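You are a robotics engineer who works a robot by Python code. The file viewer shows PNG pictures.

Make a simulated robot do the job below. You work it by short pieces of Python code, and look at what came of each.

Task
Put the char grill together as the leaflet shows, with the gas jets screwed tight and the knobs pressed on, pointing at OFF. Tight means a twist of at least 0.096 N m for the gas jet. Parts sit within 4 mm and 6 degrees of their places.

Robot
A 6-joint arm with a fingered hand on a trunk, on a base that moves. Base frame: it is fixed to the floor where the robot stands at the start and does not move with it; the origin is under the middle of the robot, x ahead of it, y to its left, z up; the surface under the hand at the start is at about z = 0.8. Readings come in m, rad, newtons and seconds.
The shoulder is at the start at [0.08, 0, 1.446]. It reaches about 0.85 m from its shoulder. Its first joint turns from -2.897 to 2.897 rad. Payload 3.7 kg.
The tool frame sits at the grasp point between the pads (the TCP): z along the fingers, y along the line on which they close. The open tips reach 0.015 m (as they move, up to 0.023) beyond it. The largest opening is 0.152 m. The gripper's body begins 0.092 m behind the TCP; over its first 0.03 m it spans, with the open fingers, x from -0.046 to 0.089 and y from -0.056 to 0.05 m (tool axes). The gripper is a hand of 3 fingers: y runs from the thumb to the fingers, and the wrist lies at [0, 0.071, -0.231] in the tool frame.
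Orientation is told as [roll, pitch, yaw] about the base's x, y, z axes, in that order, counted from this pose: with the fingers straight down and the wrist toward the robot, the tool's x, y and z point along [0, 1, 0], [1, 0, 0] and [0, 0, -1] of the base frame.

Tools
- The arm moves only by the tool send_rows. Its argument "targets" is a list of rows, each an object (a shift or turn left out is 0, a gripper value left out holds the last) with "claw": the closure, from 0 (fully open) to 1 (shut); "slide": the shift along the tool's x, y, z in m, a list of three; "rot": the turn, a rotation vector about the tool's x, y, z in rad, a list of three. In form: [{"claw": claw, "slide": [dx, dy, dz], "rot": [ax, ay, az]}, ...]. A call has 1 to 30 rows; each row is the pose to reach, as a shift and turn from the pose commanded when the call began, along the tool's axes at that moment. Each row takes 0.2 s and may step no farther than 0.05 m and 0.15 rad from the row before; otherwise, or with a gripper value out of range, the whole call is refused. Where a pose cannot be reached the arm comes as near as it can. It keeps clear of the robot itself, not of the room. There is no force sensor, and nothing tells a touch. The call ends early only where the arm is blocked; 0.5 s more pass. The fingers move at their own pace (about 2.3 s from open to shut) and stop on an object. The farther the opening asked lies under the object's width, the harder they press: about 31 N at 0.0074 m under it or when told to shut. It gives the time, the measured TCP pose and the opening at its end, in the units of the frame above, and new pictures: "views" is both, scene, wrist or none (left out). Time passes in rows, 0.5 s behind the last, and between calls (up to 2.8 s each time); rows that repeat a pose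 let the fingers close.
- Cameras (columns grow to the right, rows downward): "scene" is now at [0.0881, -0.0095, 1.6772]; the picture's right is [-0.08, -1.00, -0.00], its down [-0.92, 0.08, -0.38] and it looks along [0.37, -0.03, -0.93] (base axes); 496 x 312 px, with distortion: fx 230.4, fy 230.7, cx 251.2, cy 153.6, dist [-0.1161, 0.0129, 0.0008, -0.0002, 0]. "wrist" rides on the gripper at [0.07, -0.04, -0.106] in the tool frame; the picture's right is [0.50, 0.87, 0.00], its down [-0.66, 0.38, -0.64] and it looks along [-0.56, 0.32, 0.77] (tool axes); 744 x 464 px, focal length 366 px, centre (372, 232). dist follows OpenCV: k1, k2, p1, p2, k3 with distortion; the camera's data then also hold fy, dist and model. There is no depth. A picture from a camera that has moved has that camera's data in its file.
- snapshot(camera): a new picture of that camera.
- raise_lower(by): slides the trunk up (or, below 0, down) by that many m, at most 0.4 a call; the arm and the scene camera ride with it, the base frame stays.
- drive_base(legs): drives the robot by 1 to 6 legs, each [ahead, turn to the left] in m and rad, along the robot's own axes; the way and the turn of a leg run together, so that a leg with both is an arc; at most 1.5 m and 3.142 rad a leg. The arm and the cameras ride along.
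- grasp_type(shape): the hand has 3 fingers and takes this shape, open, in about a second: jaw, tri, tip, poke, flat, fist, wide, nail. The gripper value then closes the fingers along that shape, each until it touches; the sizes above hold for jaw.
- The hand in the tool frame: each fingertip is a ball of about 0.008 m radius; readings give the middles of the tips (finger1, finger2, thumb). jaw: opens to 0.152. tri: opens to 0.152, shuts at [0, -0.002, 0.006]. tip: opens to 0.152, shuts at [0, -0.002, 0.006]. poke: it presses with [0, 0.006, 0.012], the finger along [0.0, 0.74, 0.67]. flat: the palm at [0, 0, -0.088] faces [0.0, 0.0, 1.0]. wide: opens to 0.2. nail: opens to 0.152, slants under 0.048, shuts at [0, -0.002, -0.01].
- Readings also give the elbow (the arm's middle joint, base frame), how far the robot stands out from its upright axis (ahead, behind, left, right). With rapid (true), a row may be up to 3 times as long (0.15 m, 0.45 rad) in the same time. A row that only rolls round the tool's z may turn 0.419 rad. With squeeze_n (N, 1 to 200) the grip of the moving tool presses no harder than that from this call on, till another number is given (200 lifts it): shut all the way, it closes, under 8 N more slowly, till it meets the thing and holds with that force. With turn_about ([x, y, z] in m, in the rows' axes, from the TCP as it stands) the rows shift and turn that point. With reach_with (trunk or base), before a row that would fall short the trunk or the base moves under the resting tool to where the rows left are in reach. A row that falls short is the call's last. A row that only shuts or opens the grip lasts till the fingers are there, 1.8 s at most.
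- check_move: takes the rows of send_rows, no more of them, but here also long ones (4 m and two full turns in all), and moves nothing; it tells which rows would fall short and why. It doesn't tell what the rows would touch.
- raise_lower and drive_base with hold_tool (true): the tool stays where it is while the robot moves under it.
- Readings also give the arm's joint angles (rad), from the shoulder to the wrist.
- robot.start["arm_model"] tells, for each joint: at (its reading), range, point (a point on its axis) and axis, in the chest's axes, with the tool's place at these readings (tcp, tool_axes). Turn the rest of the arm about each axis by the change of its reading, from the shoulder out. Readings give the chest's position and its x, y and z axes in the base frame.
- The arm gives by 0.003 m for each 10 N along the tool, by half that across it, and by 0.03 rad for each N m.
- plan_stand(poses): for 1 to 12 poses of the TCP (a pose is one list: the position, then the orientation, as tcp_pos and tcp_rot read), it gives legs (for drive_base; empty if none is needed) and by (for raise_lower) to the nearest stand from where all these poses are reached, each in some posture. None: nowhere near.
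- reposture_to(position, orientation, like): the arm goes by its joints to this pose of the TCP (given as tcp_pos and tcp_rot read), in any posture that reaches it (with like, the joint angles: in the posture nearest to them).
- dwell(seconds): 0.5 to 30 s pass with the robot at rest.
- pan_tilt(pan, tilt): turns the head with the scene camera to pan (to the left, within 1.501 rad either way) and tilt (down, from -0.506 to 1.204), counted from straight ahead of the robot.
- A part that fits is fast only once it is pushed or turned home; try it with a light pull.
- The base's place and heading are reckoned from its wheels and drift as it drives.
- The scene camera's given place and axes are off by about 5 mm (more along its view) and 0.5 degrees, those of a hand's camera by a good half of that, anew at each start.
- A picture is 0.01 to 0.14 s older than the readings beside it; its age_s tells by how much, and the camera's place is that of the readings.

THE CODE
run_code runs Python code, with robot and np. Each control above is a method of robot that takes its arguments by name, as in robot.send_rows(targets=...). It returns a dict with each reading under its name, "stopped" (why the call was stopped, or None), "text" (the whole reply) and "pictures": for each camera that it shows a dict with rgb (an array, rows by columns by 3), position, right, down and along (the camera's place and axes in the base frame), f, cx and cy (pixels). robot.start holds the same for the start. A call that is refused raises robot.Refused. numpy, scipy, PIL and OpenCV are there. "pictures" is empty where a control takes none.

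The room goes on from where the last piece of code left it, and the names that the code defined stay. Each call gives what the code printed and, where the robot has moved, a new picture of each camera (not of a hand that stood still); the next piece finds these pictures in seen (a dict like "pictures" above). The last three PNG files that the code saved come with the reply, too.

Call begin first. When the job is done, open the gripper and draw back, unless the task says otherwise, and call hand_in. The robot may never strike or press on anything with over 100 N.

Request:
begin()

```text
The code runs in /workdir/runs/start0.
time: 0.0
tcp_pos: [0.5377, 0.0171, 0.9232]
tcp_rot: [-0.001, 0.003, -0.006]
width: 0.1519
shape: jaw
fingertips: [[0.0727, 0.0422, 0.0059], [-0.0731, 0.0416, 0.0064], [0.0002, -0.0843, 0.0056]]
joint angles: [-0.04, 0.876, 0.0, 0.436, 0.026, -2.011, 0.047]
elbow: [0.3654, 0.012, 1.2524]
trunk travel left (down, up): [-0.806, 0.034]
robot x, y, heading: [0.0009, -0.0025, -0.008]
stands out: [0.66, 0.268, 0.304, 0.304]
chest position: [0.0009, -0.0038, 1.4443]
chest axes: [[1.0, -0.0025, -0.0001], [0.0025, 1.0, 0.0029], [0.0001, -0.0029, 1.0]]
head pan, tilt: [-0.08, 1.185]
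at 0 s; pictures: scene, wrist
```

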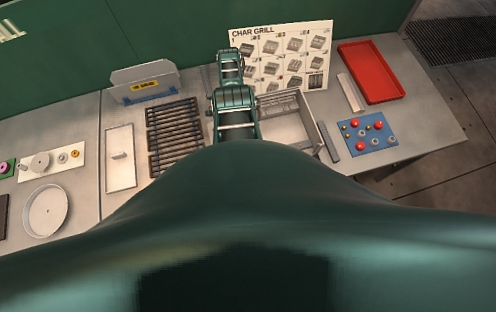

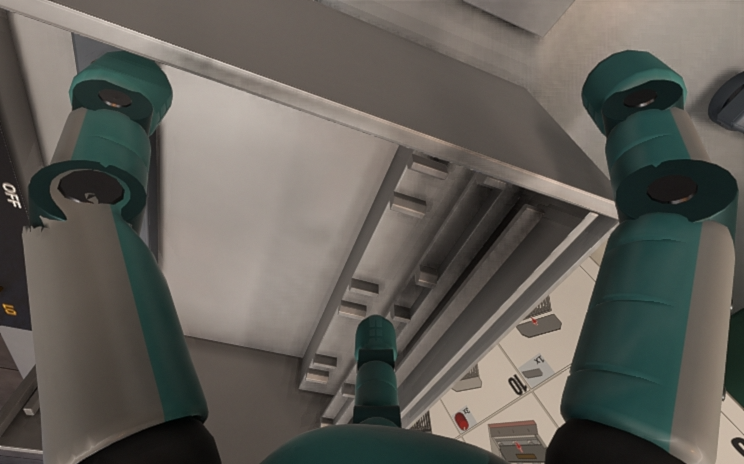

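```python
import numpy as np, cv2, json
from PIL import Image
s=robot.start
for k,v in s.items():
    if k not in('pictures','text'): print(k,v)
for c,p in s['pictures'].items():
    print(c,{k:v for k,v in p.items() if k!='rgb'})
im=s['pictures']['scene']['rgb']
Image.fromarray(im).resize((496*3,312*3),Image.LANCZOS).save('a.png')
print([m for m in dir(robot) if not m.startswith('_')])
```

```text
stopped None
time 0.0
tcp_pos [0.5377, 0.0171, 0.9232]
tcp_rot [-0.001, 0.003, -0.006]
width 0.1519
shape jaw
fingertips [[0.0727, 0.0422, 0.0059], [-0.0731, 0.0416, 0.0064], [0.0002, -0.0843, 0.0056]]
joint angles [-0.04, 0.876, 0.0, 0.436, 0.026, -2.011, 0.047]
elbow [0.3654, 0.012, 1.2524]
trunk travel left (down, up) [-0.806, 0.034]
robot x, y, heading [0.0009, -0.0025, -0.008]
stands out [0.66, 0.268, 0.304, 0.304]
chest position [0.0009, -0.0038, 1.4443]
chest axes [[1.0, -0.0025, -0.0001], [0.0025, 1.0, 0.0029], [0.0001, -0.0029, 1.0]]
head pan, tilt [-0.08, 1.185]
arm_model {'at': [-0.04014, 0.87598, 0.0, 0.43546, 0.02653, -2.01044, 0.04677], 'range': [[-2.86234, 2.86234], [-1.15192, 2.16421], [0.0, 0.0], [0.03491, 2.56563], [-2.86234, 2.86234], [-2.00713, 0.95993], [-3.00197, 3.00197]], 'point': [[0.0799, 0.0041, 0.0983], [0.0799, 0.0038, 0.0001], [0.1585, 0.0068, -0.0655], [0.3643, 0.0147, -0.1915], [0.4362, 0.0174, -0.2469], [0.6081, 0.0242, -0.2926], [0.563, 0.0239, -0.3461]], 'axis': [[0.0001, -0.0029, -1.0], [0.0401, -0.9992, 0.0029], [0.0, 0.0, 0.0], [0.0401, -0.9992, 0.0029], [0.9658, 0.038, -0.2565], [0.0333, -0.9992, -0.0227], [-0.6438, -0.004, -0.7652]], 'slides': [False, False, False, False, False, False, False], 'tcp': [0.5371, 0.0227, -0.523], 'tool_axes': [[0.0025, 1.0, -0.0073], [1.0, -0.0025, -0.0013], [-0.0013, -0.0073, -1.0]]}
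scene {'position': array([ 0.0881, -0.0095,  1.6772]), 'right': array([-0.083 , -0.9965, -0.0029]), 'down': array([-0.9234,  0.0779, -0.3759]), 'along': array([ 0.3748, -0.0285, -0.9267]), 'f': 230.4, 'cx': 251.2, 'cy': 153.6, 'fy': 230.7, 'dist': array([-0.1161,  0.0129,  0.0008, -0.0002,  0.    ]), 'model': 'radial', 'age_s': 0.04}
wrist {'position': array([0.4967, 0.0873, 1.0299]), 'right': array([ 0.8689,  0.4951, -0.0025]), 'down': array([ 0.3796, -0.6629,  0.6453]), 'along': array([ 0.3178, -0.5616, -0.764 ]), 'f': 365.7, 'cx': 372.0, 'cy': 232.0, 'age_s': 0.034}
['Refused', 'start']
at 0 s; pictures: a.png
```

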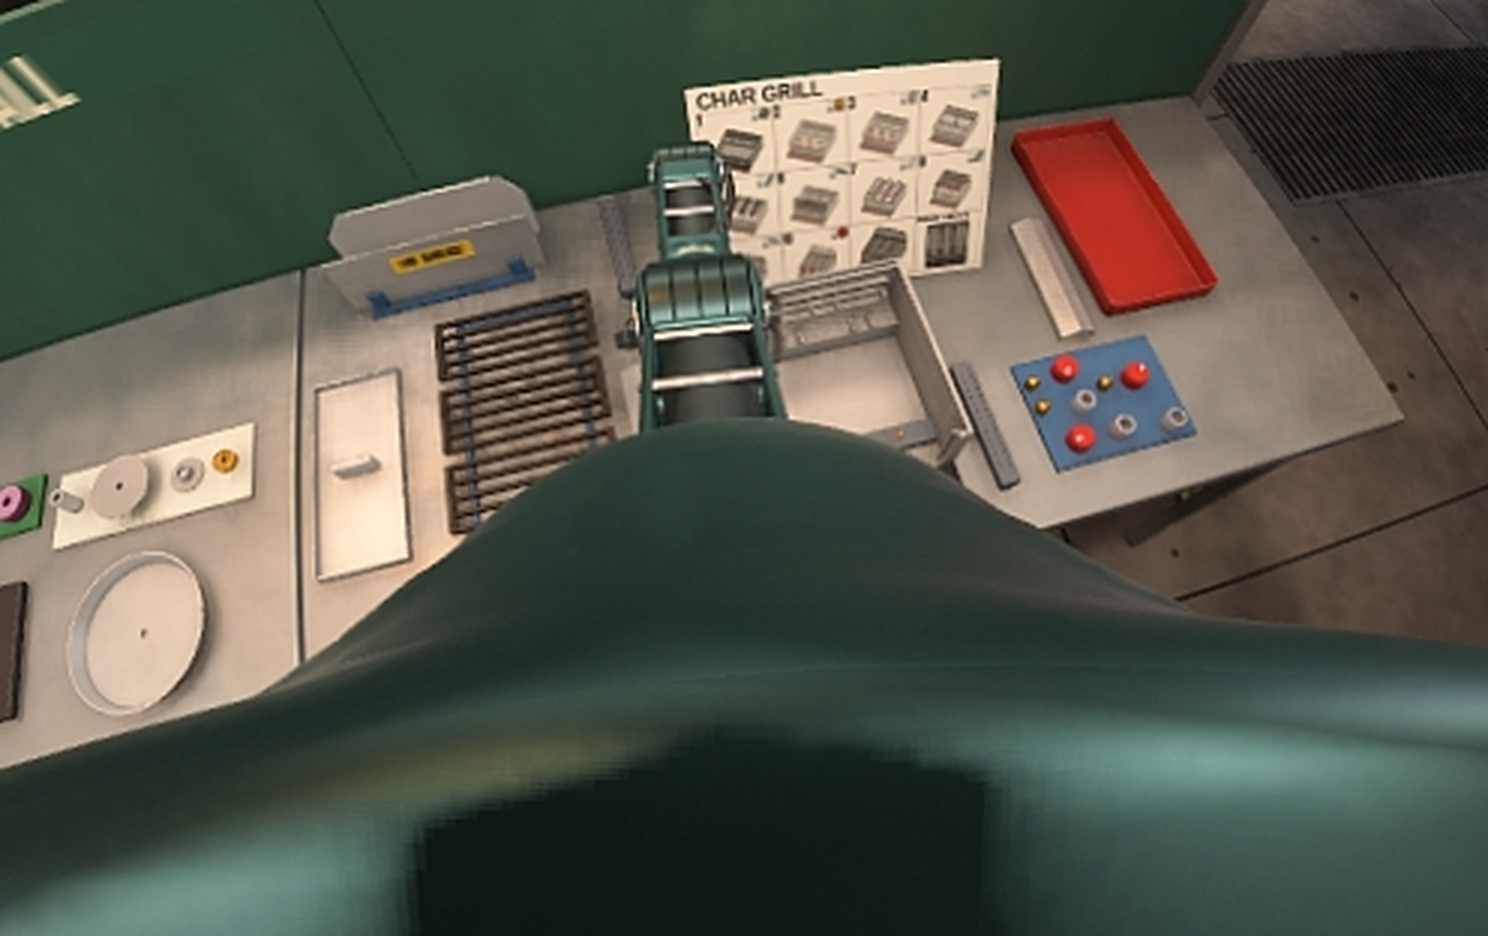

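```python
lib = r'''
import numpy as np, cv2, json, time, os
from PIL import Image, ImageDraw
from scipy.spatial.transform import Rotation as Rot, Slerp
from scipy.optimize import least_squares
np.set_printoptions(precision=4,suppress=True,linewidth=160)
R0=np.array([[0,1,0],[1,0,0],[0,0,-1.]]).T
def rpy2R(r): return Rot.from_euler('xyz',r).as_matrix()@R0
def R2rpy(R): return Rot.from_matrix(R@R0.T).as_euler('xyz')
def RV(v): return Rot.from_rotvec(v).as_matrix()
def Rz(a): return RV([0,0,a])
def Rx(a): return RV([a,0,0])
def Ry(a): return RV([0,a,0])
A=lambda *x: np.array(x if len(x)>1 else x[0],float)
def unit(v): v=np.array(v,float); return v/np.linalg.norm(v)
def Kof(p): return np.array([[p['f'],0,p['cx']],[0,p.get('fy',p['f']),p['cy']],[0,0,1.]])
def camR(p): return np.array([p['right'],p['down'],p['along']]).T
def ray(p,u,v):
    if p.get('dist') is not None:
        x,y=cv2.undistortPointsIter(np.array([[[u,v]]],float),Kof(p),np.array(p['dist'],float),None,None,(3,100,1e-9))[0,0]
    else: x=(u-p['cx'])/p['f']; y=(v-p['cy'])/p['f']
    d=camR(p)@np.array([x,y,1.]); return np.array(p['position'],float),d/np.linalg.norm(d)
def onz(p,u,v,z):
    o,d=ray(p,u,v); return o+d*(z-o[2])/d[2]
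def onplane(p,u,v,p0,n):
    o,d=ray(p,u,v); return o+d*((A(p0)-o)@A(n))/(d@A(n))
def proj(p,X):
    X=np.atleast_2d(np.array(X,float)); c=(X-p['position'])@camR(p)
    if p.get('dist') is not None:
        r=cv2.projectPoints(c,np.zeros(3),np.zeros(3),Kof(p),np.array(p['dist'],float))[0][:,0]
    else: r=np.c_[c[:,0]/c[:,2]*p['f']+p['cx'],c[:,1]/c[:,2]*p['f']+p['cy']]
    return r if len(r)>1 else r[0]
def tri(obs):
    M=np.zeros((3,3));b=np.zeros(3)
    for p,u,v in obs:
        o,d=ray(p,u,v);Q=np.eye(3)-np.outer(d,d);M+=Q;b+=Q@o
    X=np.linalg.solve(M,b)
    return X,[np.round(proj(p,X)-[u,v],1).tolist() for p,u,v in obs]
def crop(p,x0,y0,x1,y1,s=3,name='a.png',grid=0,marks=None):
    im=p['rgb'] if isinstance(p,dict) else p
    I=Image.fromarray(im).crop((x0,y0,x1,y1)).resize((int((x1-x0)*s),int((y1-y0)*s)),Image.BICUBIC)
    d=ImageDraw.Draw(I)
    if grid:
        for x in range((x0//grid+1)*grid,x1,grid):
            X=(x-x0+.5)*s; d.line([X,0,X,8],fill=(0,255,255)); d.text((X+2,8),str(x),fill=(0,255,255))
            for y in range((y0//grid+1)*grid,y1,grid):
                Y=(y-y0+.5)*s; d.ellipse([X-1,Y-1,X+1,Y+1],fill=(0,255,255))
        for y in range((y0//grid+1)*grid,y1,grid):
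            Y=(y-y0+.5)*s; d.line([0,Y,8,Y],fill=(0,255,255)); d.text((10,Y-5),str(y),fill=(0,255,255))
    if marks is not None:
        for u,v in np.atleast_2d(marks):
            X=(u-x0+.5)*s;Y=(v-y0+.5)*s; d.line([X-5,Y,X+5,Y],fill=(255,0,255)); d.line([X,Y-5,X,Y+5],fill=(255,0,255))
    if name: I.save(name)
    return I
'''
open('lib0.py','w').write(lib); exec(lib)
p=robot.start['pictures']['scene']
for n,(u,v) in dict(leafBR=(982,268),leafTR=(998,60),leafTL=(685,88),mat1=(1011,366),mat2=(1143,336),mat3=(1196,434),mat4=(1060,471),tabFR=(1403,420),tabBR=(1195,97),tabF=(1040,527),tray=(1115,120),trayL=(316,375),trayL2=(412,560),grate=(435,325),grate2=(590,290),splash=(375,318),splash2=(535,280),burner=(605,197),b2=(960,365),b3=(1010,485),r1=(1020,220),r2=(1078,335)).items():
    print(n,onz(p,u/3,v/3,0.8))
import os,time; print(os.listdir('.'))
```

```text
leafBR [ 0.7404 -0.424   0.8   ]
leafTR [ 1.2362 -0.5769  0.8   ]
leafTL [1.1909 0.0279 0.8   ]
mat1 [ 0.5615 -0.4281  0.8   ]
mat2 [ 0.5998 -0.6539  0.8   ]
mat3 [ 0.4309 -0.6854  0.8   ]
mat4 [ 0.3919 -0.4603  0.8   ]
tabFR [ 0.4267 -1.0693  0.8   ]
tabBR [ 1.1351 -0.9603  0.8   ]
tabF [ 0.315  -0.4123  0.8   ]
tray [ 1.0675 -0.7629  0.8   ]
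trayL [0.6403 0.6176 0.8   ]
trayL2 [0.3392 0.43   0.8   ]
grate [0.7092 0.434  0.8   ]
grate2 [0.7482 0.1921 0.8   ]
splash [0.7339 0.5353 0.8   ]
splash2 [0.7766 0.2799 0.8   ]
burner [0.9364 0.1711 0.8   ]
b2 [ 0.5687 -0.3514  0.8   ]
b3 [ 0.3778 -0.3838  0.8   ]
r1 [ 0.8344 -0.5119  0.8   ]
r2 [ 0.6078 -0.5473  0.8   ]
['now.json', '.link', '.new', 'a.png', '.mark', '.shown', 'lib0.py', 'printed.txt', 'pics']
at 0 s; pictures: none, as the robot has not moved
```

```python
lib = r'''
AM=robot.start['arm_model']
Q0=np.array(AM['at']);JP=np.array(AM['point']);JA=np.array(AM['axis']);JR=np.array(AM['range'])
T0p=np.array(AM['tcp']);T0R=np.array(AM['tool_axes']).T
u_,_,v_=np.linalg.svd(T0R);T0R=u_@v_
IDX=[0,1,3,4,5,6]
def fk(q,pts=False):
    R=np.eye(3);t=np.zeros(3);P=[]
    for i in range(7):
        P.append(R@JP[i]+t)
        if i==2: continue
        Ri=RV(unit(JA[i])*(q[i]-Q0[i])); ti=JP[i]-Ri@JP[i]
        t=R@ti+t;R=R@Ri
    if pts: return R@T0p+t,R@T0R,np.array(P)
    return R@T0p+t,R@T0R
class S: pass
def upd(r):
    S.r=r;S.p=A(r['tcp_pos']);S.R=rpy2R(r['tcp_rot']);S.q=A(r['joint angles']);S.w=r['width']
    S.cp=A(r['chest position']);S.cR=np.array(r['chest axes']).T;S.t=r['time'];S.tips=np.array(r['fingertips']);S.base=A(r['robot x, y, heading'])
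    return r
def sync(): S.pc=S.p.copy();S.Rc=S.R.copy()
def ik(p,R,q0=None,cp=None,cR=None):
    cp=S.cp if cp is None else cp; cR=S.cR if cR is None else cR
    q0=S.q if q0 is None else np.array(q0)
    pl=cR.T@(A(p)-cp);Rl=cR.T@R
    def f(x):
        q=np.zeros(7);q[IDX]=x;a,b=fk(q)
        return np.r_[a-pl,0.3*Rot.from_matrix(b@Rl.T).as_rotvec()]
    lo=JR[IDX,0];hi=JR[IDX,1]
    s=least_squares(f,np.clip(q0[IDX],lo+1e-3,hi-1e-3),bounds=(lo,hi),max_nfev=60)
    q=np.zeros(7);q[IDX]=s.x
    return q,np.linalg.norm(s.fun)
def st(tag=''):
    print(tag,'t=%.0f'%S.t,'p',S.p,'rpy',R2rpy(S.R).round(3),'w=%.4f'%S.w,'err(mm)',((S.p-S.pc)*1000).round(1),'rot',Rot.from_matrix(S.R@S.Rc.T).as_rotvec().round(3),'q',S.q.round(2),'stop',S.r.get('stopped'))
def mkrows(poses,claws=None):
    rows=[]
    for i,(p,R) in enumerate(poses):
        d={'slide':[float(x) for x in S.Rc.T@(A(p)-S.pc)],'rot':[float(x) for x in Rot.from_matrix(S.Rc.T@R).as_rotvec()]}
        if claws is not None and claws[i] is not None: d['claw']=float(claws[i])
        rows.append(d)
    return rows
def interp(p0,Ra,p1,Rb,step=0.04,rstep=0.13):
    rv=Rot.from_matrix(Ra.T@Rb).as_rotvec()
    n=max(1,int(np.ceil(max(np.linalg.norm(A(p1)-p0)/step,np.linalg.norm(rv)/rstep)-1e-9)))
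    return [(p0+(A(p1)-p0)*k/n,Ra@RV(rv*k/n)) for k in range(1,n+1)]
class Stop(Exception): pass
def send(poses,claws=None,views=None,strict=True,**kw):
    i=0;r=None
    while i<len(poses):
        n=min(30,len(poses)-i)
        while n>1 and np.linalg.norm(Rot.from_matrix(S.Rc.T@poses[i+n-1][1]).as_rotvec())>2.6: n-=1
        for k in range(n):
            if np.linalg.norm(Rot.from_matrix(S.Rc.T@poses[i+k][1]).as_rotvec())>2.6: n=max(1,k);break
        ch=poses[i:i+n];cl=None if claws is None else claws[i:i+n]
        a=dict(kw)
        if views and i+n>=len(poses): a['views']=views
        r=robot.send_rows(targets=mkrows(ch,cl),**a);upd(r)
        if r.get('stopped'):
            print('STOPPED:',r['stopped']);S.pc,S.Rc=A(ch[-1][0]),ch[-1][1];st('stop');sync()
            if strict: raise Stop(r['stopped'])
            return r
        S.pc,S.Rc=A(ch[-1][0]),ch[-1][1];i+=n
    return r
def go(p=None,R=None,step=0.04,rstep=0.13,claw=None,**kw):
    p=S.pc if p is None else A(p);R=S.Rc if R is None else R
    ps=interp(S.pc,S.Rc,p,R,step,rstep)
    return send(ps,None if claw is None else [claw]*len(ps),**kw)
def rel(d,**kw): return go(S.pc+A(d),**kw)
def grip(c,n=1,**kw): return send([(S.pc,S.Rc)]*n,[c]*n,**kw)
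def chk(p,R,step=0.1,rstep=0.3):
    r=robot.check_move(targets=mkrows(interp(S.pc,S.Rc,p,R,step,rstep)));return r['text']
PICS={}
def snap(name=None,cam='wrist'):
    r=robot.snapshot(camera=cam);p=r['pictures'][cam]
    p['tp']=S.p.copy();p['tR']=S.R.copy()
    if name: PICS[name]=p
    return p
def save(p,name='a.png',s=2):
    im=p['rgb'] if isinstance(p,dict) else p
    Image.fromarray(im).resize((int(im.shape[1]*s),int(im.shape[0]*s)),Image.BICUBIC).save(name)
def shape(s): upd(robot.grasp_type(shape=s))
def lift(by,**kw):
    z=S.p.copy();upd(robot.raise_lower(by=by,**kw));sync()
def drive(legs,**kw):
    r=upd(robot.drive_base(legs=legs,**kw));sync();print('base',S.base,r.get('stopped'));return r
def repost(p,R,like=None):
    a=dict(position=[float(x) for x in p],orientation=[float(x) for x in R2rpy(R)])
    if like is not None:a['like']=[float(x) for x in like]
    r=upd(robot.reposture_to(**a));sync();return r
'''
open('lib1.py','w').write(lib); exec(lib)
upd(robot.start);sync()
w=robot.start['pictures']['wrist']
CP=S.R.T@(w['position']-S.p); CR=S.R.T@camR(w); print(CP,CR)
print(ik(S.p,S.R))
for z in (1.0,1.1,1.2):
    print(z,ik([0.5377,0.017,z],R0))
print(chk([0.5377,0.017,1.1],R0))
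```

```text
[ 0.0698 -0.0417 -0.1066] [[ 0.5003 -0.6613 -0.5589]
 [ 0.8659  0.3816  0.3235]
 [-0.0006 -0.6458  0.7636]]
(array([-0.0348,  0.8857,  0.    ,  0.4189,  0.0263, -2.0071,  0.041 ]), np.float64(0.00108226767943825))
1.0 (array([-0.035 ,  1.1722,  0.    ,  0.0349,  0.0223, -1.9612,  0.0329]), np.float64(0.02700838192972952))
1.1 (array([-0.0369,  1.2887,  0.    ,  0.0349,  0.0246, -2.0071,  0.0401]), np.float64(0.07461025267662025))
1.2 (array([-0.0396,  1.4104,  0.    ,  0.0349,  0.0281, -2.0071,  0.0504]), np.float64(0.13635846946032842))
would fall short: row 1, 2 (row 1: joint 5 at its end (1 is at the shoulder); short by 0.087 m and 0.0 rad; no clear posture reaches the last pose from here; with reach_with the robot looks for a place from which the rows are in reach)
fingertips at the last pose, as now bent (base frame): [[0.579, 0.092, 1.093], [0.579, -0.054, 1.094], [0.453, 0.019, 1.093]]
at 0 s; pictures: scene, wrist
```

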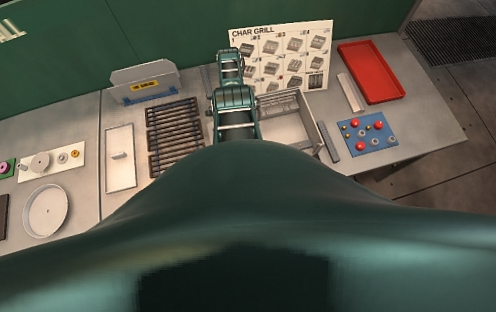

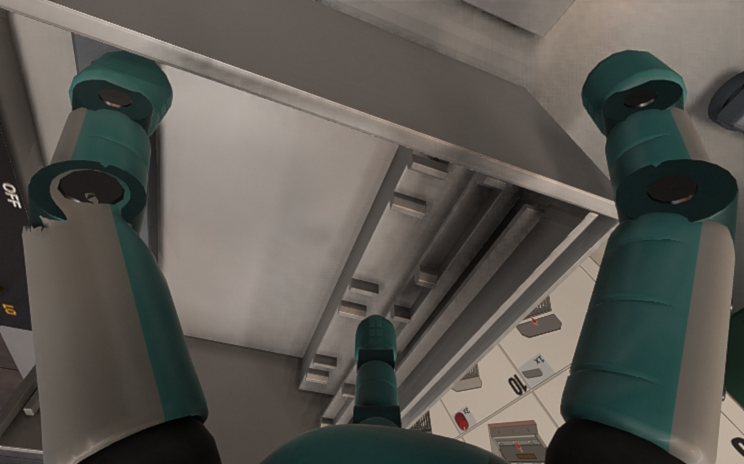

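```python
def ikall(p,R,cp=None,cR=None,n=6,seed=0):
    rng=np.random.default_rng(seed);sol=[]
    cp_=S.cp if cp is None else cp; cR_=S.cR if cR is None else cR
    l=cR_.T@(A(p)-cp_);a=-np.arctan2(l[1],l[0]-0.08)
    for q4,q5,q6 in [(0,-1.2,0),(0,-1.2,2),(0,-1.2,-2),(1,-1,1.5),(-1,-1,-1.5),(2.4,.5,0),(-2.4,.5,0),(1.5,.5,1.5),(-1.5,.5,-1.5),(0,.3,0)]:
        q,e=ik(p,R,[a,0.7,0,1.0,q4,q5,q6],cp,cR)
        if e<1e-4 and not any(np.abs(q-s).max()<0.05 for s in sol): sol.append(q)
    return sol
def margin(q): return np.min(np.minimum(q[IDX]-JR[IDX,0],JR[IDX,1]-q[IDX]))
t=time.time()
for z in (0.83,0.95,1.08):
    print('z',z)
    for x in (0.3,0.4,0.5,0.6,0.7):
        row=''
        for yaw in range(0,181,30):
            s=ikall([x,0,z],rpy2R([0,0,np.radians(yaw)]))
            row+='%6s'%('%.2f'%max(margin(q) for q in s) if s else '-')
        print(x,row)
print(time.time()-t)
for yaw in (45,90,135,160): print(yaw,ikall([0.5,0,0.9],rpy2R([0,0,np.radians(yaw)])))
```

```text
z 0.83
0.3      -     -     -  0.26  0.60  0.68     -
0.4      -     -  0.08  0.33  0.65  0.66     -
0.5      -     -  0.34  0.49  0.77  0.66     -
0.6      -     -     -     -     -  0.54     -
0.7      -     -     -     -     -     -     -
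z 0.95
0.3      -     -     -     -  0.24  0.23     -
0.4      -     -     -     -  0.30  0.46     -
0.5      -     -     -  0.12  0.40  0.45     -
0.6      -     -     -  0.38  0.59  0.50     -
0.7      -     -     -     -     -     -     -
z 1.08
0.3      -     -     -     -     -     -     -
0.4      -     -     -     -     -  0.07     -
0.5      -     -     -     -  0.05  0.22     -
0.6      -     -     -  0.03  0.25  0.34     -
0.7      -     -     -     -  0.46  0.46     -
55.128671646118164
45 []
90 [array([-0.1699,  0.3873,  0.    ,  1.275 , -0.6997, -1.7483, -1.5012])]
135 [array([-0.1376,  0.2205,  0.    ,  1.5274, -0.5564, -1.32  , -2.1996])]
160 [array([-0.0715,  0.1636,  0.    ,  1.6059, -0.2924, -1.1321, -2.6864])]
at 0 s; pictures: none, as the robot has not moved
```

```python
lib=r'''
def rod(a,t):
    x,y,z=a;K=np.array([[0,-z,y],[z,0,-x],[-y,x,0]]);return np.eye(3)+np.sin(t)*K+(1-np.cos(t))*K@K
JU=np.array([a/(np.linalg.norm(a) or 1) for a in JA])
WT=T0R.T@(JP[5]-T0p)
def sub1(a,u,v):
    u=u-a*(a@u);v=v-a*(a@v);return np.arctan2(a@np.cross(u,v),u@v)
wrap=lambda a:(a+np.pi)%(2*np.pi)-np.pi
def ika(p,R,cp=None,cR=None,lim=True):
    cp=S.cp if cp is None else cp; cR=S.cR if cR is None else cR
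    pl=cR.T@(A(p)-cp);Rl=cR.T@R;W=pl+Rl@WT
    d1=sub1(JU[0],JP[5]-JP[1],W-JP[1]);R1=rod(JU[0],d1)
    Wl=R1.T@(W-JP[1]);U=JP[3]-JP[1];F=JP[5]-JP[3]
    l1=np.linalg.norm(U);l2=np.linalg.norm(F);c=(Wl@Wl-l1*l1-l2*l2)/(2*l1*l2)
    if abs(c)>1: return []
    d4=np.arccos(c)-sub1(JU[3],U,F);R4=rod(JU[3],d4)
    d2=sub1(JU[1],U+R4@F,Wl);R123=R1@rod(JU[1],d2)@R4
    M=R123.T@Rl@T0R.T;a,b,c_=JU[4],JU[5],JU[6];v=M@c_
    ab=a@b;al=(ab*(b@c_)-a@v)/(ab*ab-1);be=(ab*(a@v)-b@c_)/(ab*ab-1);x=np.cross(a,b)
    g2=(1-al*al-be*be-2*al*be*ab)/(x@x)
    if g2<0:return []
    out=[]
    for sg in(1,-1):
        z=al*a+be*b+sg*np.sqrt(g2)*x;d6=sub1(b,c_,z);d5=sub1(a,z,v)
        N=(rod(a,d5)@rod(b,d6)).T@M;d7=sub1(c_,b,N@b)
        q=wrap(Q0+np.array([d1,d2,0,d4,d5,d6,d7]))
        if not lim or margin(q)>-0.004: out.append(q)
    return out
def margin(q): return np.min(np.minimum(q[IDX]-JR[IDX,0],JR[IDX,1]-q[IDX]))
def marg(p,R,**k):
    s=ika(p,R,lim=False,**k);s=[q for q in s if q[5]<0] or s
    return max(margin(q) for q in s) if s else -9
def fkw(q):
    a,b=fk(q);return S.cp+S.cR@a,S.cR@b
def ikn(p,R,q0=None):
    s=ika(p,R);q0=S.q if q0 is None else q0
    return min(s,key=lambda q:np.abs(q-q0).sum()) if s else None
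def pathok(poses,verbose=True):
    q=S.q;m=9
    for i,(p,R) in enumerate(poses):
        n=ikn(p,R,q)
        if n is None or np.abs(n-q).max()>0.9:
            if verbose: print('path fails at',i,p,R2rpy(R),n,q)
            return False
        q=n;m=min(m,margin(q))
    return True
def jpath(q1,q0=None):
    q0=S.q if q0 is None else q0
    for n in range(2,200):
        ps=[fkw(q0+(q1-q0)*k/n) for k in range(n+1)]
        if all(np.linalg.norm(a[0]-b[0])<0.04 and np.linalg.norm(Rot.from_matrix(a[1].T@b[1]).as_rotvec())<0.125 for a,b in zip(ps,ps[1:])): return ps[1:]
def mv(p=None,R=None,step=0.04,rstep=0.13,claw=None,**kw):
    p=S.pc if p is None else A(p);R=S.Rc if R is None else R
    ps=interp(S.pc,S.Rc,p,R,step,rstep)
    if not pathok(ps): raise Stop('path not feasible')
    return send(ps,None if claw is None else [claw]*len(ps),**kw)
def Y(deg,pitch=0,roll=0): return rpy2R(np.radians([roll,pitch,0]))if deg==0 else Ry(np.radians(pitch))@Rx(np.radians(roll))@Rz(np.radians(deg))@R0
def camat(p,R):
    C=R@CR;return dict(position=A(p)+R@CP,right=C[:,0],down=C[:,1],along=C[:,2],f=365.7,cx=372.,cy=232.)
'''
open('lib2.py','w').write(lib); exec(lib)
print(ika(S.p,S.R,lim=False),S.q)
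print(ika([0.5,0,0.9],Y(135)))
for z in (0.82,0.9,1.0,1.1):
    print('z',z)
    for x in (0.3,0.35,0.4,0.45,0.5,0.55,0.6,0.65,0.7):
        print('%.2f'%x,''.join('%6.2f'%m if m>0 else '     -' for m in [marg([x,0,z],Y(yaw)) for yaw in range(0,181,15)]))
for pt in (0,-10,-20,-30,-40):
    print(pt,[round(marg([0.54,0.017,z],Y(0,pt)),2) for z in (0.92,0.95,1.0,1.05,1.1,1.15)])
```

```text
[array([-0.0348,  0.8663,  0.    ,  0.4635,  0.0266, -2.0304,  0.0417]), array([-0.0348,  0.8663,  0.    ,  0.4635, -3.1148,  2.0305, -3.0998])] [-0.04   0.876  0.     0.436  0.026 -2.011  0.047]
[array([-0.1376,  0.2202,  0.    ,  1.5276, -0.5564, -1.3199, -2.1995])]
z 0.82
0.30      -     -     -     -  0.03  0.15  0.29  0.45  0.63  0.75  0.73  0.40     -
0.35      -     -     -     -  0.06  0.18  0.32  0.48  0.65  0.84  0.73  0.34     -
0.40      -     -     -  0.03  0.12  0.23  0.36  0.52  0.69  0.86  0.69  0.31     -
0.45   0.07  0.07  0.09  0.14  0.21  0.31  0.43  0.57  0.73  0.89  0.67  0.30     -
0.50      -     -     -     -  0.39  0.45  0.54  0.66  0.80  0.95  0.68  0.30     -
0.55      -     -     -     -     -     -     -  0.45  0.69  0.84  0.73  0.33     -
0.60      -     -     -     -     -     -     -     -     -     -  0.37  0.43     -
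0.65      -     -     -     -     -     -     -     -     -     -     -     -     -
0.70      -     -     -     -     -     -     -     -     -     -     -     -     -
z 0.9
0.30      -     -     -     -     -     -  0.05  0.22  0.40  0.43  0.41  0.29     -
0.35      -     -     -     -     -     -  0.09  0.25  0.42  0.55  0.51  0.24     -
0.40      -     -     -     -     -     -  0.13  0.28  0.45  0.61  0.54  0.22     -
0.45      -     -     -     -     -  0.04  0.18  0.33  0.49  0.64  0.52  0.21     -
0.50      -     -     -     -  0.02  0.13  0.26  0.40  0.54  0.69  0.52  0.21     -
0.55      -     -     -     -  0.22  0.28  0.37  0.49  0.63  0.76  0.54  0.22     -
0.60      -     -     -     -     -     -     -  0.60  0.76  0.88  0.59  0.24     -
0.65      -     -     -     -     -     -     -     -     -     -  0.55  0.30     -
0.70      -     -     -     -     -     -     -     -     -     -     -     -     -
z 1.0
0.30      -     -     -     -     -     -     -     -  0.08  0.10  0.07  0.05     -
0.35      -     -     -     -     -     -     -     -  0.11  0.23  0.19  0.14     -
0.40      -     -     -     -     -     -     -  0.00  0.14  0.28  0.34  0.13     -
0.45      -     -     -     -     -     -     -  0.06  0.19  0.32  0.37  0.12     -
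0.50      -     -     -     -     -     -     -  0.13  0.26  0.38  0.38  0.13     -
0.55      -     -     -     -     -     -  0.09  0.22  0.34  0.46  0.40  0.14     -
0.60      -     -     -     -  0.07  0.12  0.22  0.33  0.45  0.56  0.43  0.15     -
0.65      -     -     -     -     -     -     -  0.53  0.61  0.70  0.48  0.18     -
0.70      -     -     -     -     -     -     -     -     -     -  0.54  0.23     -
z 1.1
0.30      -     -     -     -     -     -     -     -     -     -     -     -     -
0.35      -     -     -     -     -     -     -     -     -     -     -     -     -
0.40      -     -     -     -     -     -     -     -     -     -     -  0.03     -
0.45      -     -     -     -     -     -     -     -     -  0.00  0.07  0.04     -
0.50      -     -     -     -     -     -     -     -  0.00  0.09  0.15  0.05     -
0.55      -     -     -     -     -     -     -     -  0.10  0.18  0.25  0.07     -
0.60      -     -     -     -     -     -     -  0.10  0.21  0.30  0.32  0.09     -
0.65      -     -     -     -     -  0.13  0.17  0.25  0.35  0.44  0.36  0.11     -
0.70      -     -     -     -     -     -     -     -  0.55  0.64  0.43  0.15     -
0 [np.float64(0.05), np.float64(-0.19), np.float64(-0.4), np.float64(-0.57), np.float64(-0.72), np.float64(-0.85)]
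-10 [np.float64(-0.12), np.float64(-0.23), np.float64(-0.41), np.float64(-0.57), np.float64(-0.71), np.float64(-0.83)]
-20 [np.float64(-0.07), np.float64(-0.18), np.float64(-0.35), np.float64(-0.51), np.float64(-0.65), np.float64(-0.79)]
-30 [np.float64(0.04), np.float64(-0.07), np.float64(-0.24), np.float64(-0.4), np.float64(-0.56), np.float64(-0.71)]
-40 [np.float64(0.21), np.float64(0.1), np.float64(-0.08), np.float64(-0.26), np.float64(-0.43), np.float64(-0.59)]
at 0 s; pictures: none, as the robot has not moved
```

```python
lift(0.03);st()
q1=S.q.copy();q1[3]=1.15;q1[1]=0.72;q1[5]=-1.95
ps=jpath(q1)
for p,R in ps: print(p,R2rpy(R),(p+S.tips@R.T)[:,2])
send(ps);st()
```

```text
t=1 p [0.5368 0.0188 0.9524] rpy [-0.001  0.003 -0.006] w=0.1519 err(mm) [0. 0. 0.] rot [0. 0. 0.] q [-0.04  0.87  0.    0.44  0.03 -2.02  0.04] stop None
[0.5691 0.022  0.964 ] [ 0.0005 -0.1214 -0.0063] [0.9633 0.9626 0.9482]
[0.5988 0.0231 0.9806] [ 0.0057 -0.2453 -0.0073] [0.9856 0.9841 0.9547]
[0.6253 0.0241 1.0017] [ 0.0114 -0.3692 -0.009 ] [1.0122 1.0099 0.966 ]
[0.6481 0.025  1.0268] [ 0.0177 -0.4931 -0.0117] [1.0427 1.0397 0.982 ]
[0.6668 0.0258 1.0556] [ 0.025  -0.6169 -0.0156] [1.0767 1.0729 1.0022]
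 t=3 p [0.6681 0.0279 1.0578] rpy [ 0.02  -0.622 -0.013] w=0.1519 err(mm) [1.3 2.1 2.2] rot [-0.004 -0.005 -0.   ] q [-0.05  0.73  0.    1.15  0.02 -1.95  0.05] stop None
at 3 s; pictures: scene, wrist
```

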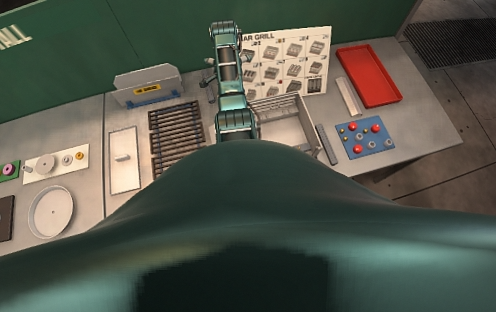

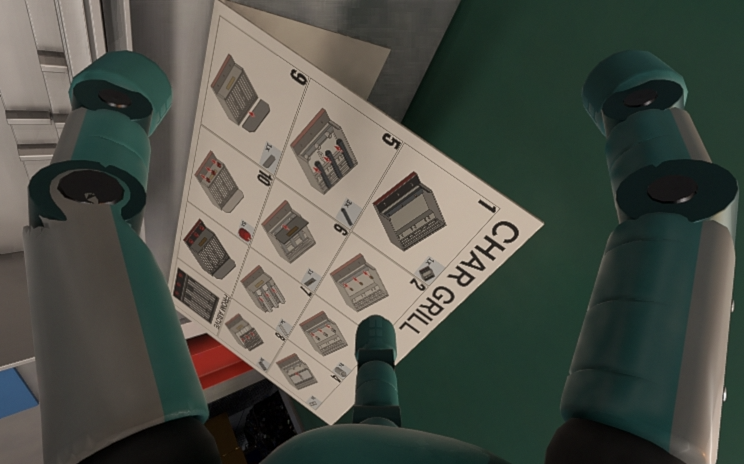

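```python
sc=seen['scene'];w=seen['wrist'];PICS['s1']=sc;PICS['w1']=w
crop(sc,200,10,400,170,6,'a.png',grid=10)
s0=robot.start['pictures']['scene']
TL,e=tri([(s0,685/3-.33,88/3-.33),(w,543,224)]);print(TL,e)
TR,e=tri([(s0,998/3-.33,60/3-.33),(w,332,425)]);print(TR,e)
print(onz(w,216,-3,0.8),onz(s0,982/3,268/3,0.8))
```

```text
[0.8591 0.0159 1.0638] [[0.5, 0.3], [3.4, -0.8]]
[ 0.8888 -0.4046  1.0649] [[0.1, 0.5], [1.3, 0.3]]
[0.7026 0.0047 0.8   ] [ 0.7404 -0.424   0.8   ]
at 3 s; pictures: a.png
```

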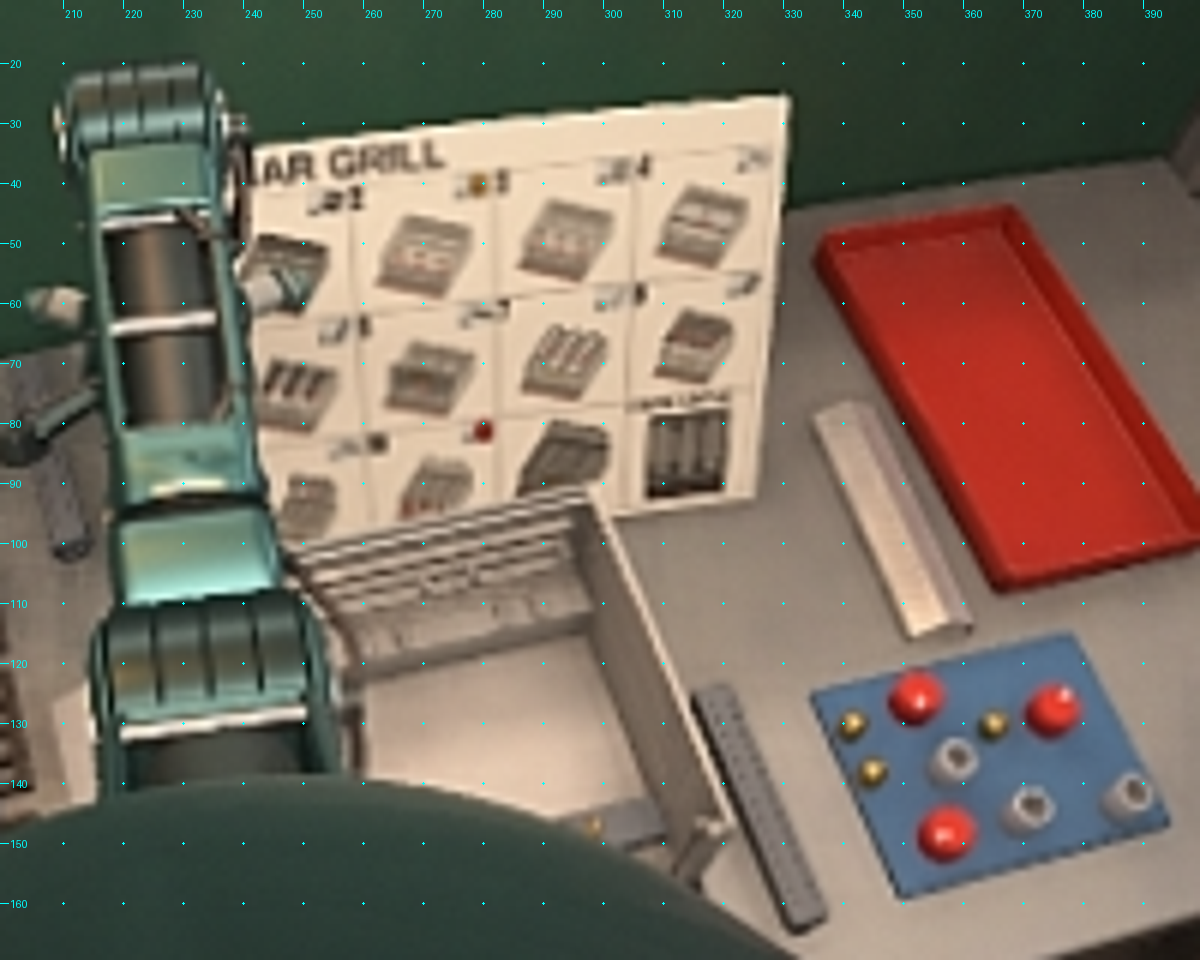

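```python
BL=A(0.7026,0.0047,0.8);BR=A(0.7404,-0.424,0.8)
LU=unit((TL+TR-BL-BR));LR=unit(TR-TL+BR-BL);LN=unit(np.cross(LR,LU));LC=(TL+TR+BL+BR)/4
print(LN,LU,LR)
lib=r'''
HANDBODY=np.array([[x,y,z] for x in(-0.046,0.089) for y in(-0.056,0.05) for z in(-0.092,-0.14)]+[[0,0.071,-0.231]])
def handpts(p,R): return A(p)+np.r_[S.tips,HANDBODY]@R.T
def viewpose(T,d,L,roll,uv=(372,232)):
    d=unit(d);c=unit([(uv[0]-372)/365.7,(uv[1]-232)/365.7,1]);ct=CR@c
    Ra=Rot.align_vectors([d],[ct])[0].as_matrix();R=RV(d*roll)@Ra
    return A(T)-d*L-R@CP,R
'''
open('lib3.py','w').write(lib); exec(lib)
def bestview(T,d,L,uv=(372,180),ok=lambda p,R:True,n=72):
    out=[]
    for roll in np.linspace(0,2*np.pi,n,endpoint=False):
        p,R=viewpose(T,d,L,roll,uv);s=[q for q in ika(p,R) if q[5]<-0.2]
        if s and ok(p,R): out.append((margin(s[0]),p,R,s[0]))
    return sorted(out,key=lambda x:-x[0])
def okleaf(p,R):
    h=handpts(p,R);return ((h-LC)@LN).min()>0.035 and h[:,2].min()>0.97
for a in (-0.1,0.1):
  for b in (0.07,-0.07):
    T=LC+LR*a+LU*b
    for d in (-LN,unit(-LN+A(0,0,-.4))):
        o=bestview(T,d,0.22,ok=okleaf)
        print(a,b,len(o),[(round(x[0],2),x[1],x[3].round(2)) for x in o[:1]])
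```

```text
[-0.8626 -0.0679  0.5014] [0.499  0.0501 0.8652] [ 0.0792 -0.9969  0.0013]
-0.1 0.07 0 []
-0.1 0.07 7 [(np.float64(0.48), array([ 0.7613, -0.0922,  1.0522]), array([-0.05,  0.7 ,  0.  ,  0.51, -2.28, -0.72, -0.92]))]
-0.1 -0.07 0 []
-0.1 -0.07 0 []
0.1 0.07 0 []
0.1 0.07 0 []
0.1 -0.07 0 []
0.1 -0.07 0 []
at 3 s; pictures: none, as the robot has not moved
```

```python
cands={}
for a in (-0.11,0.0,0.11):
  for b in (0.06,-0.07):
    T=LC+LR*a+LU*b;best=[]
    for dz in (0,-.3,-.6):
      for dy in (-.3,0,.3):
        d=unit(-LN+A(0,dy,dz))
        for L in (0.19,0.21,0.23,0.25,0.28):
          for uv in((372,200),(372,130)):
            o=[x for x in bestview(T,d,L,uv,ok=okleaf,n=36) if x[0]>0.08 and abs(x[3][4])<1.6]
            if o: best.append((np.sqrt(-d@LN)/L,L,dy,dz,uv,o[0]))
    best.sort(key=lambda x:-x[0]);cands[a,b]=best[0][-1]
    x=best[0];print(a,b,x[:5],x[5][1],x[5][3].round(2))
```

```text
-0.11 0.06 (np.float64(5.155661807768294), 0.19, 0.3, 0, (372, 130)) [ 0.7744 -0.0893  1.0328] [ 0.06  0.79  0.    0.65 -1.01 -0.68 -1.13]
-0.11 -0.07 (np.float64(3.441884411626043), 0.28, 0, -0.6, (372, 130)) [ 0.6811 -0.0867  1.0045] [-0.04  0.88  0.    0.54 -0.92 -1.32 -1.2 ]
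0.0 0.06 (np.float64(4.664646397504647), 0.21, 0.3, 0, (372, 130)) [ 0.7639 -0.203   1.0394] [ 0.28  0.77  0.    0.62 -1.15 -0.39 -1.16]
Traceback (most recent call last):
  File "code9", line 13, in <module>
    best.sort(key=lambda x:-x[0]);cands[a,b]=best[0][-1]
                                             ~~~~^^^
IndexError: list index out of range
at 3 s; pictures: none, as the robot has not moved
```

```python
def rect(p,O,U,V,w,h,ppm):
    W,H=int(w*ppm),int(h*ppm);xs,ys=np.meshgrid(np.arange(W)/ppm,np.arange(H)/ppm)
    X=A(O)+xs.reshape(-1,1)*A(U)+ys.reshape(-1,1)*A(V);uv=proj(p,X).astype(np.float32).reshape(H,W,2)
    uv[((X-p['position'])@p['along']).reshape(H,W)<0.01]=-10
    return cv2.remap(p['rgb'],uv[...,0],uv[...,1],cv2.INTER_CUBIC)
def leaf(p,name): Image.fromarray(rect(p,TL-LR*0.01+LU*.01,LR,-LU,0.445,0.33,3600)).save(name)
def safe_j(q1,ok):
    ps=jpath(q1)
    cl=[(((handpts(p,R)-LC)@LN).min().round(3),handpts(p,R)[:,2].min().round(3)) for p,R in ps]
    print('min leaf clearance',min(c[0] for c in cl),'min z',min(c[1] for c in cl),len(ps))
    return ps,min(c[0] for c in cl),min(c[1] for c in cl)
for k,n in (((-0.11,-0.07),'a'),((-0.11,0.06),'b'),((0.0,0.06),'c')):
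    ps,c,z=safe_j(cands[k][3],None)
    if c<0.02 or z<0.95: break
    send(ps);st();p=snap('leaf'+n);leaf(p,n+'.png')
```

```text
min leaf clearance 0.066 min z 0.971 17
 t=6 p [ 0.6828 -0.0871  1.0061] rpy [-0.297  0.171  1.524] w=0.1519 err(mm) [ 1.8 -0.4  1.6] rot [-0.002  0.003  0.001] q [-0.05  0.89  0.    0.53 -0.93 -1.32 -1.19] stop None
min leaf clearance 0.038 min z 0.966 5
 t=8 p [ 0.7755 -0.0881  1.0339] rpy [-0.727  0.2    1.839] w=0.1519 err(mm) [1.2 1.4 1.1] rot [-0.005 -0.001  0.001] q [ 0.05  0.78  0.    0.65 -1.02 -0.69 -1.12] stop None
min leaf clearance 0.042 min z 0.974 4
 t=9 p [ 0.764  -0.2041  1.0406] rpy [-0.74   0.354  1.922] w=0.1519 err(mm) [ 0.3 -0.9  1.2] rot [-0.006  0.     0.005] q [ 0.27  0.76  0.    0.65 -1.13 -0.39 -1.19] stop None
at 9 s; pictures: scene, wrist, a.png, b.png, c.png
```

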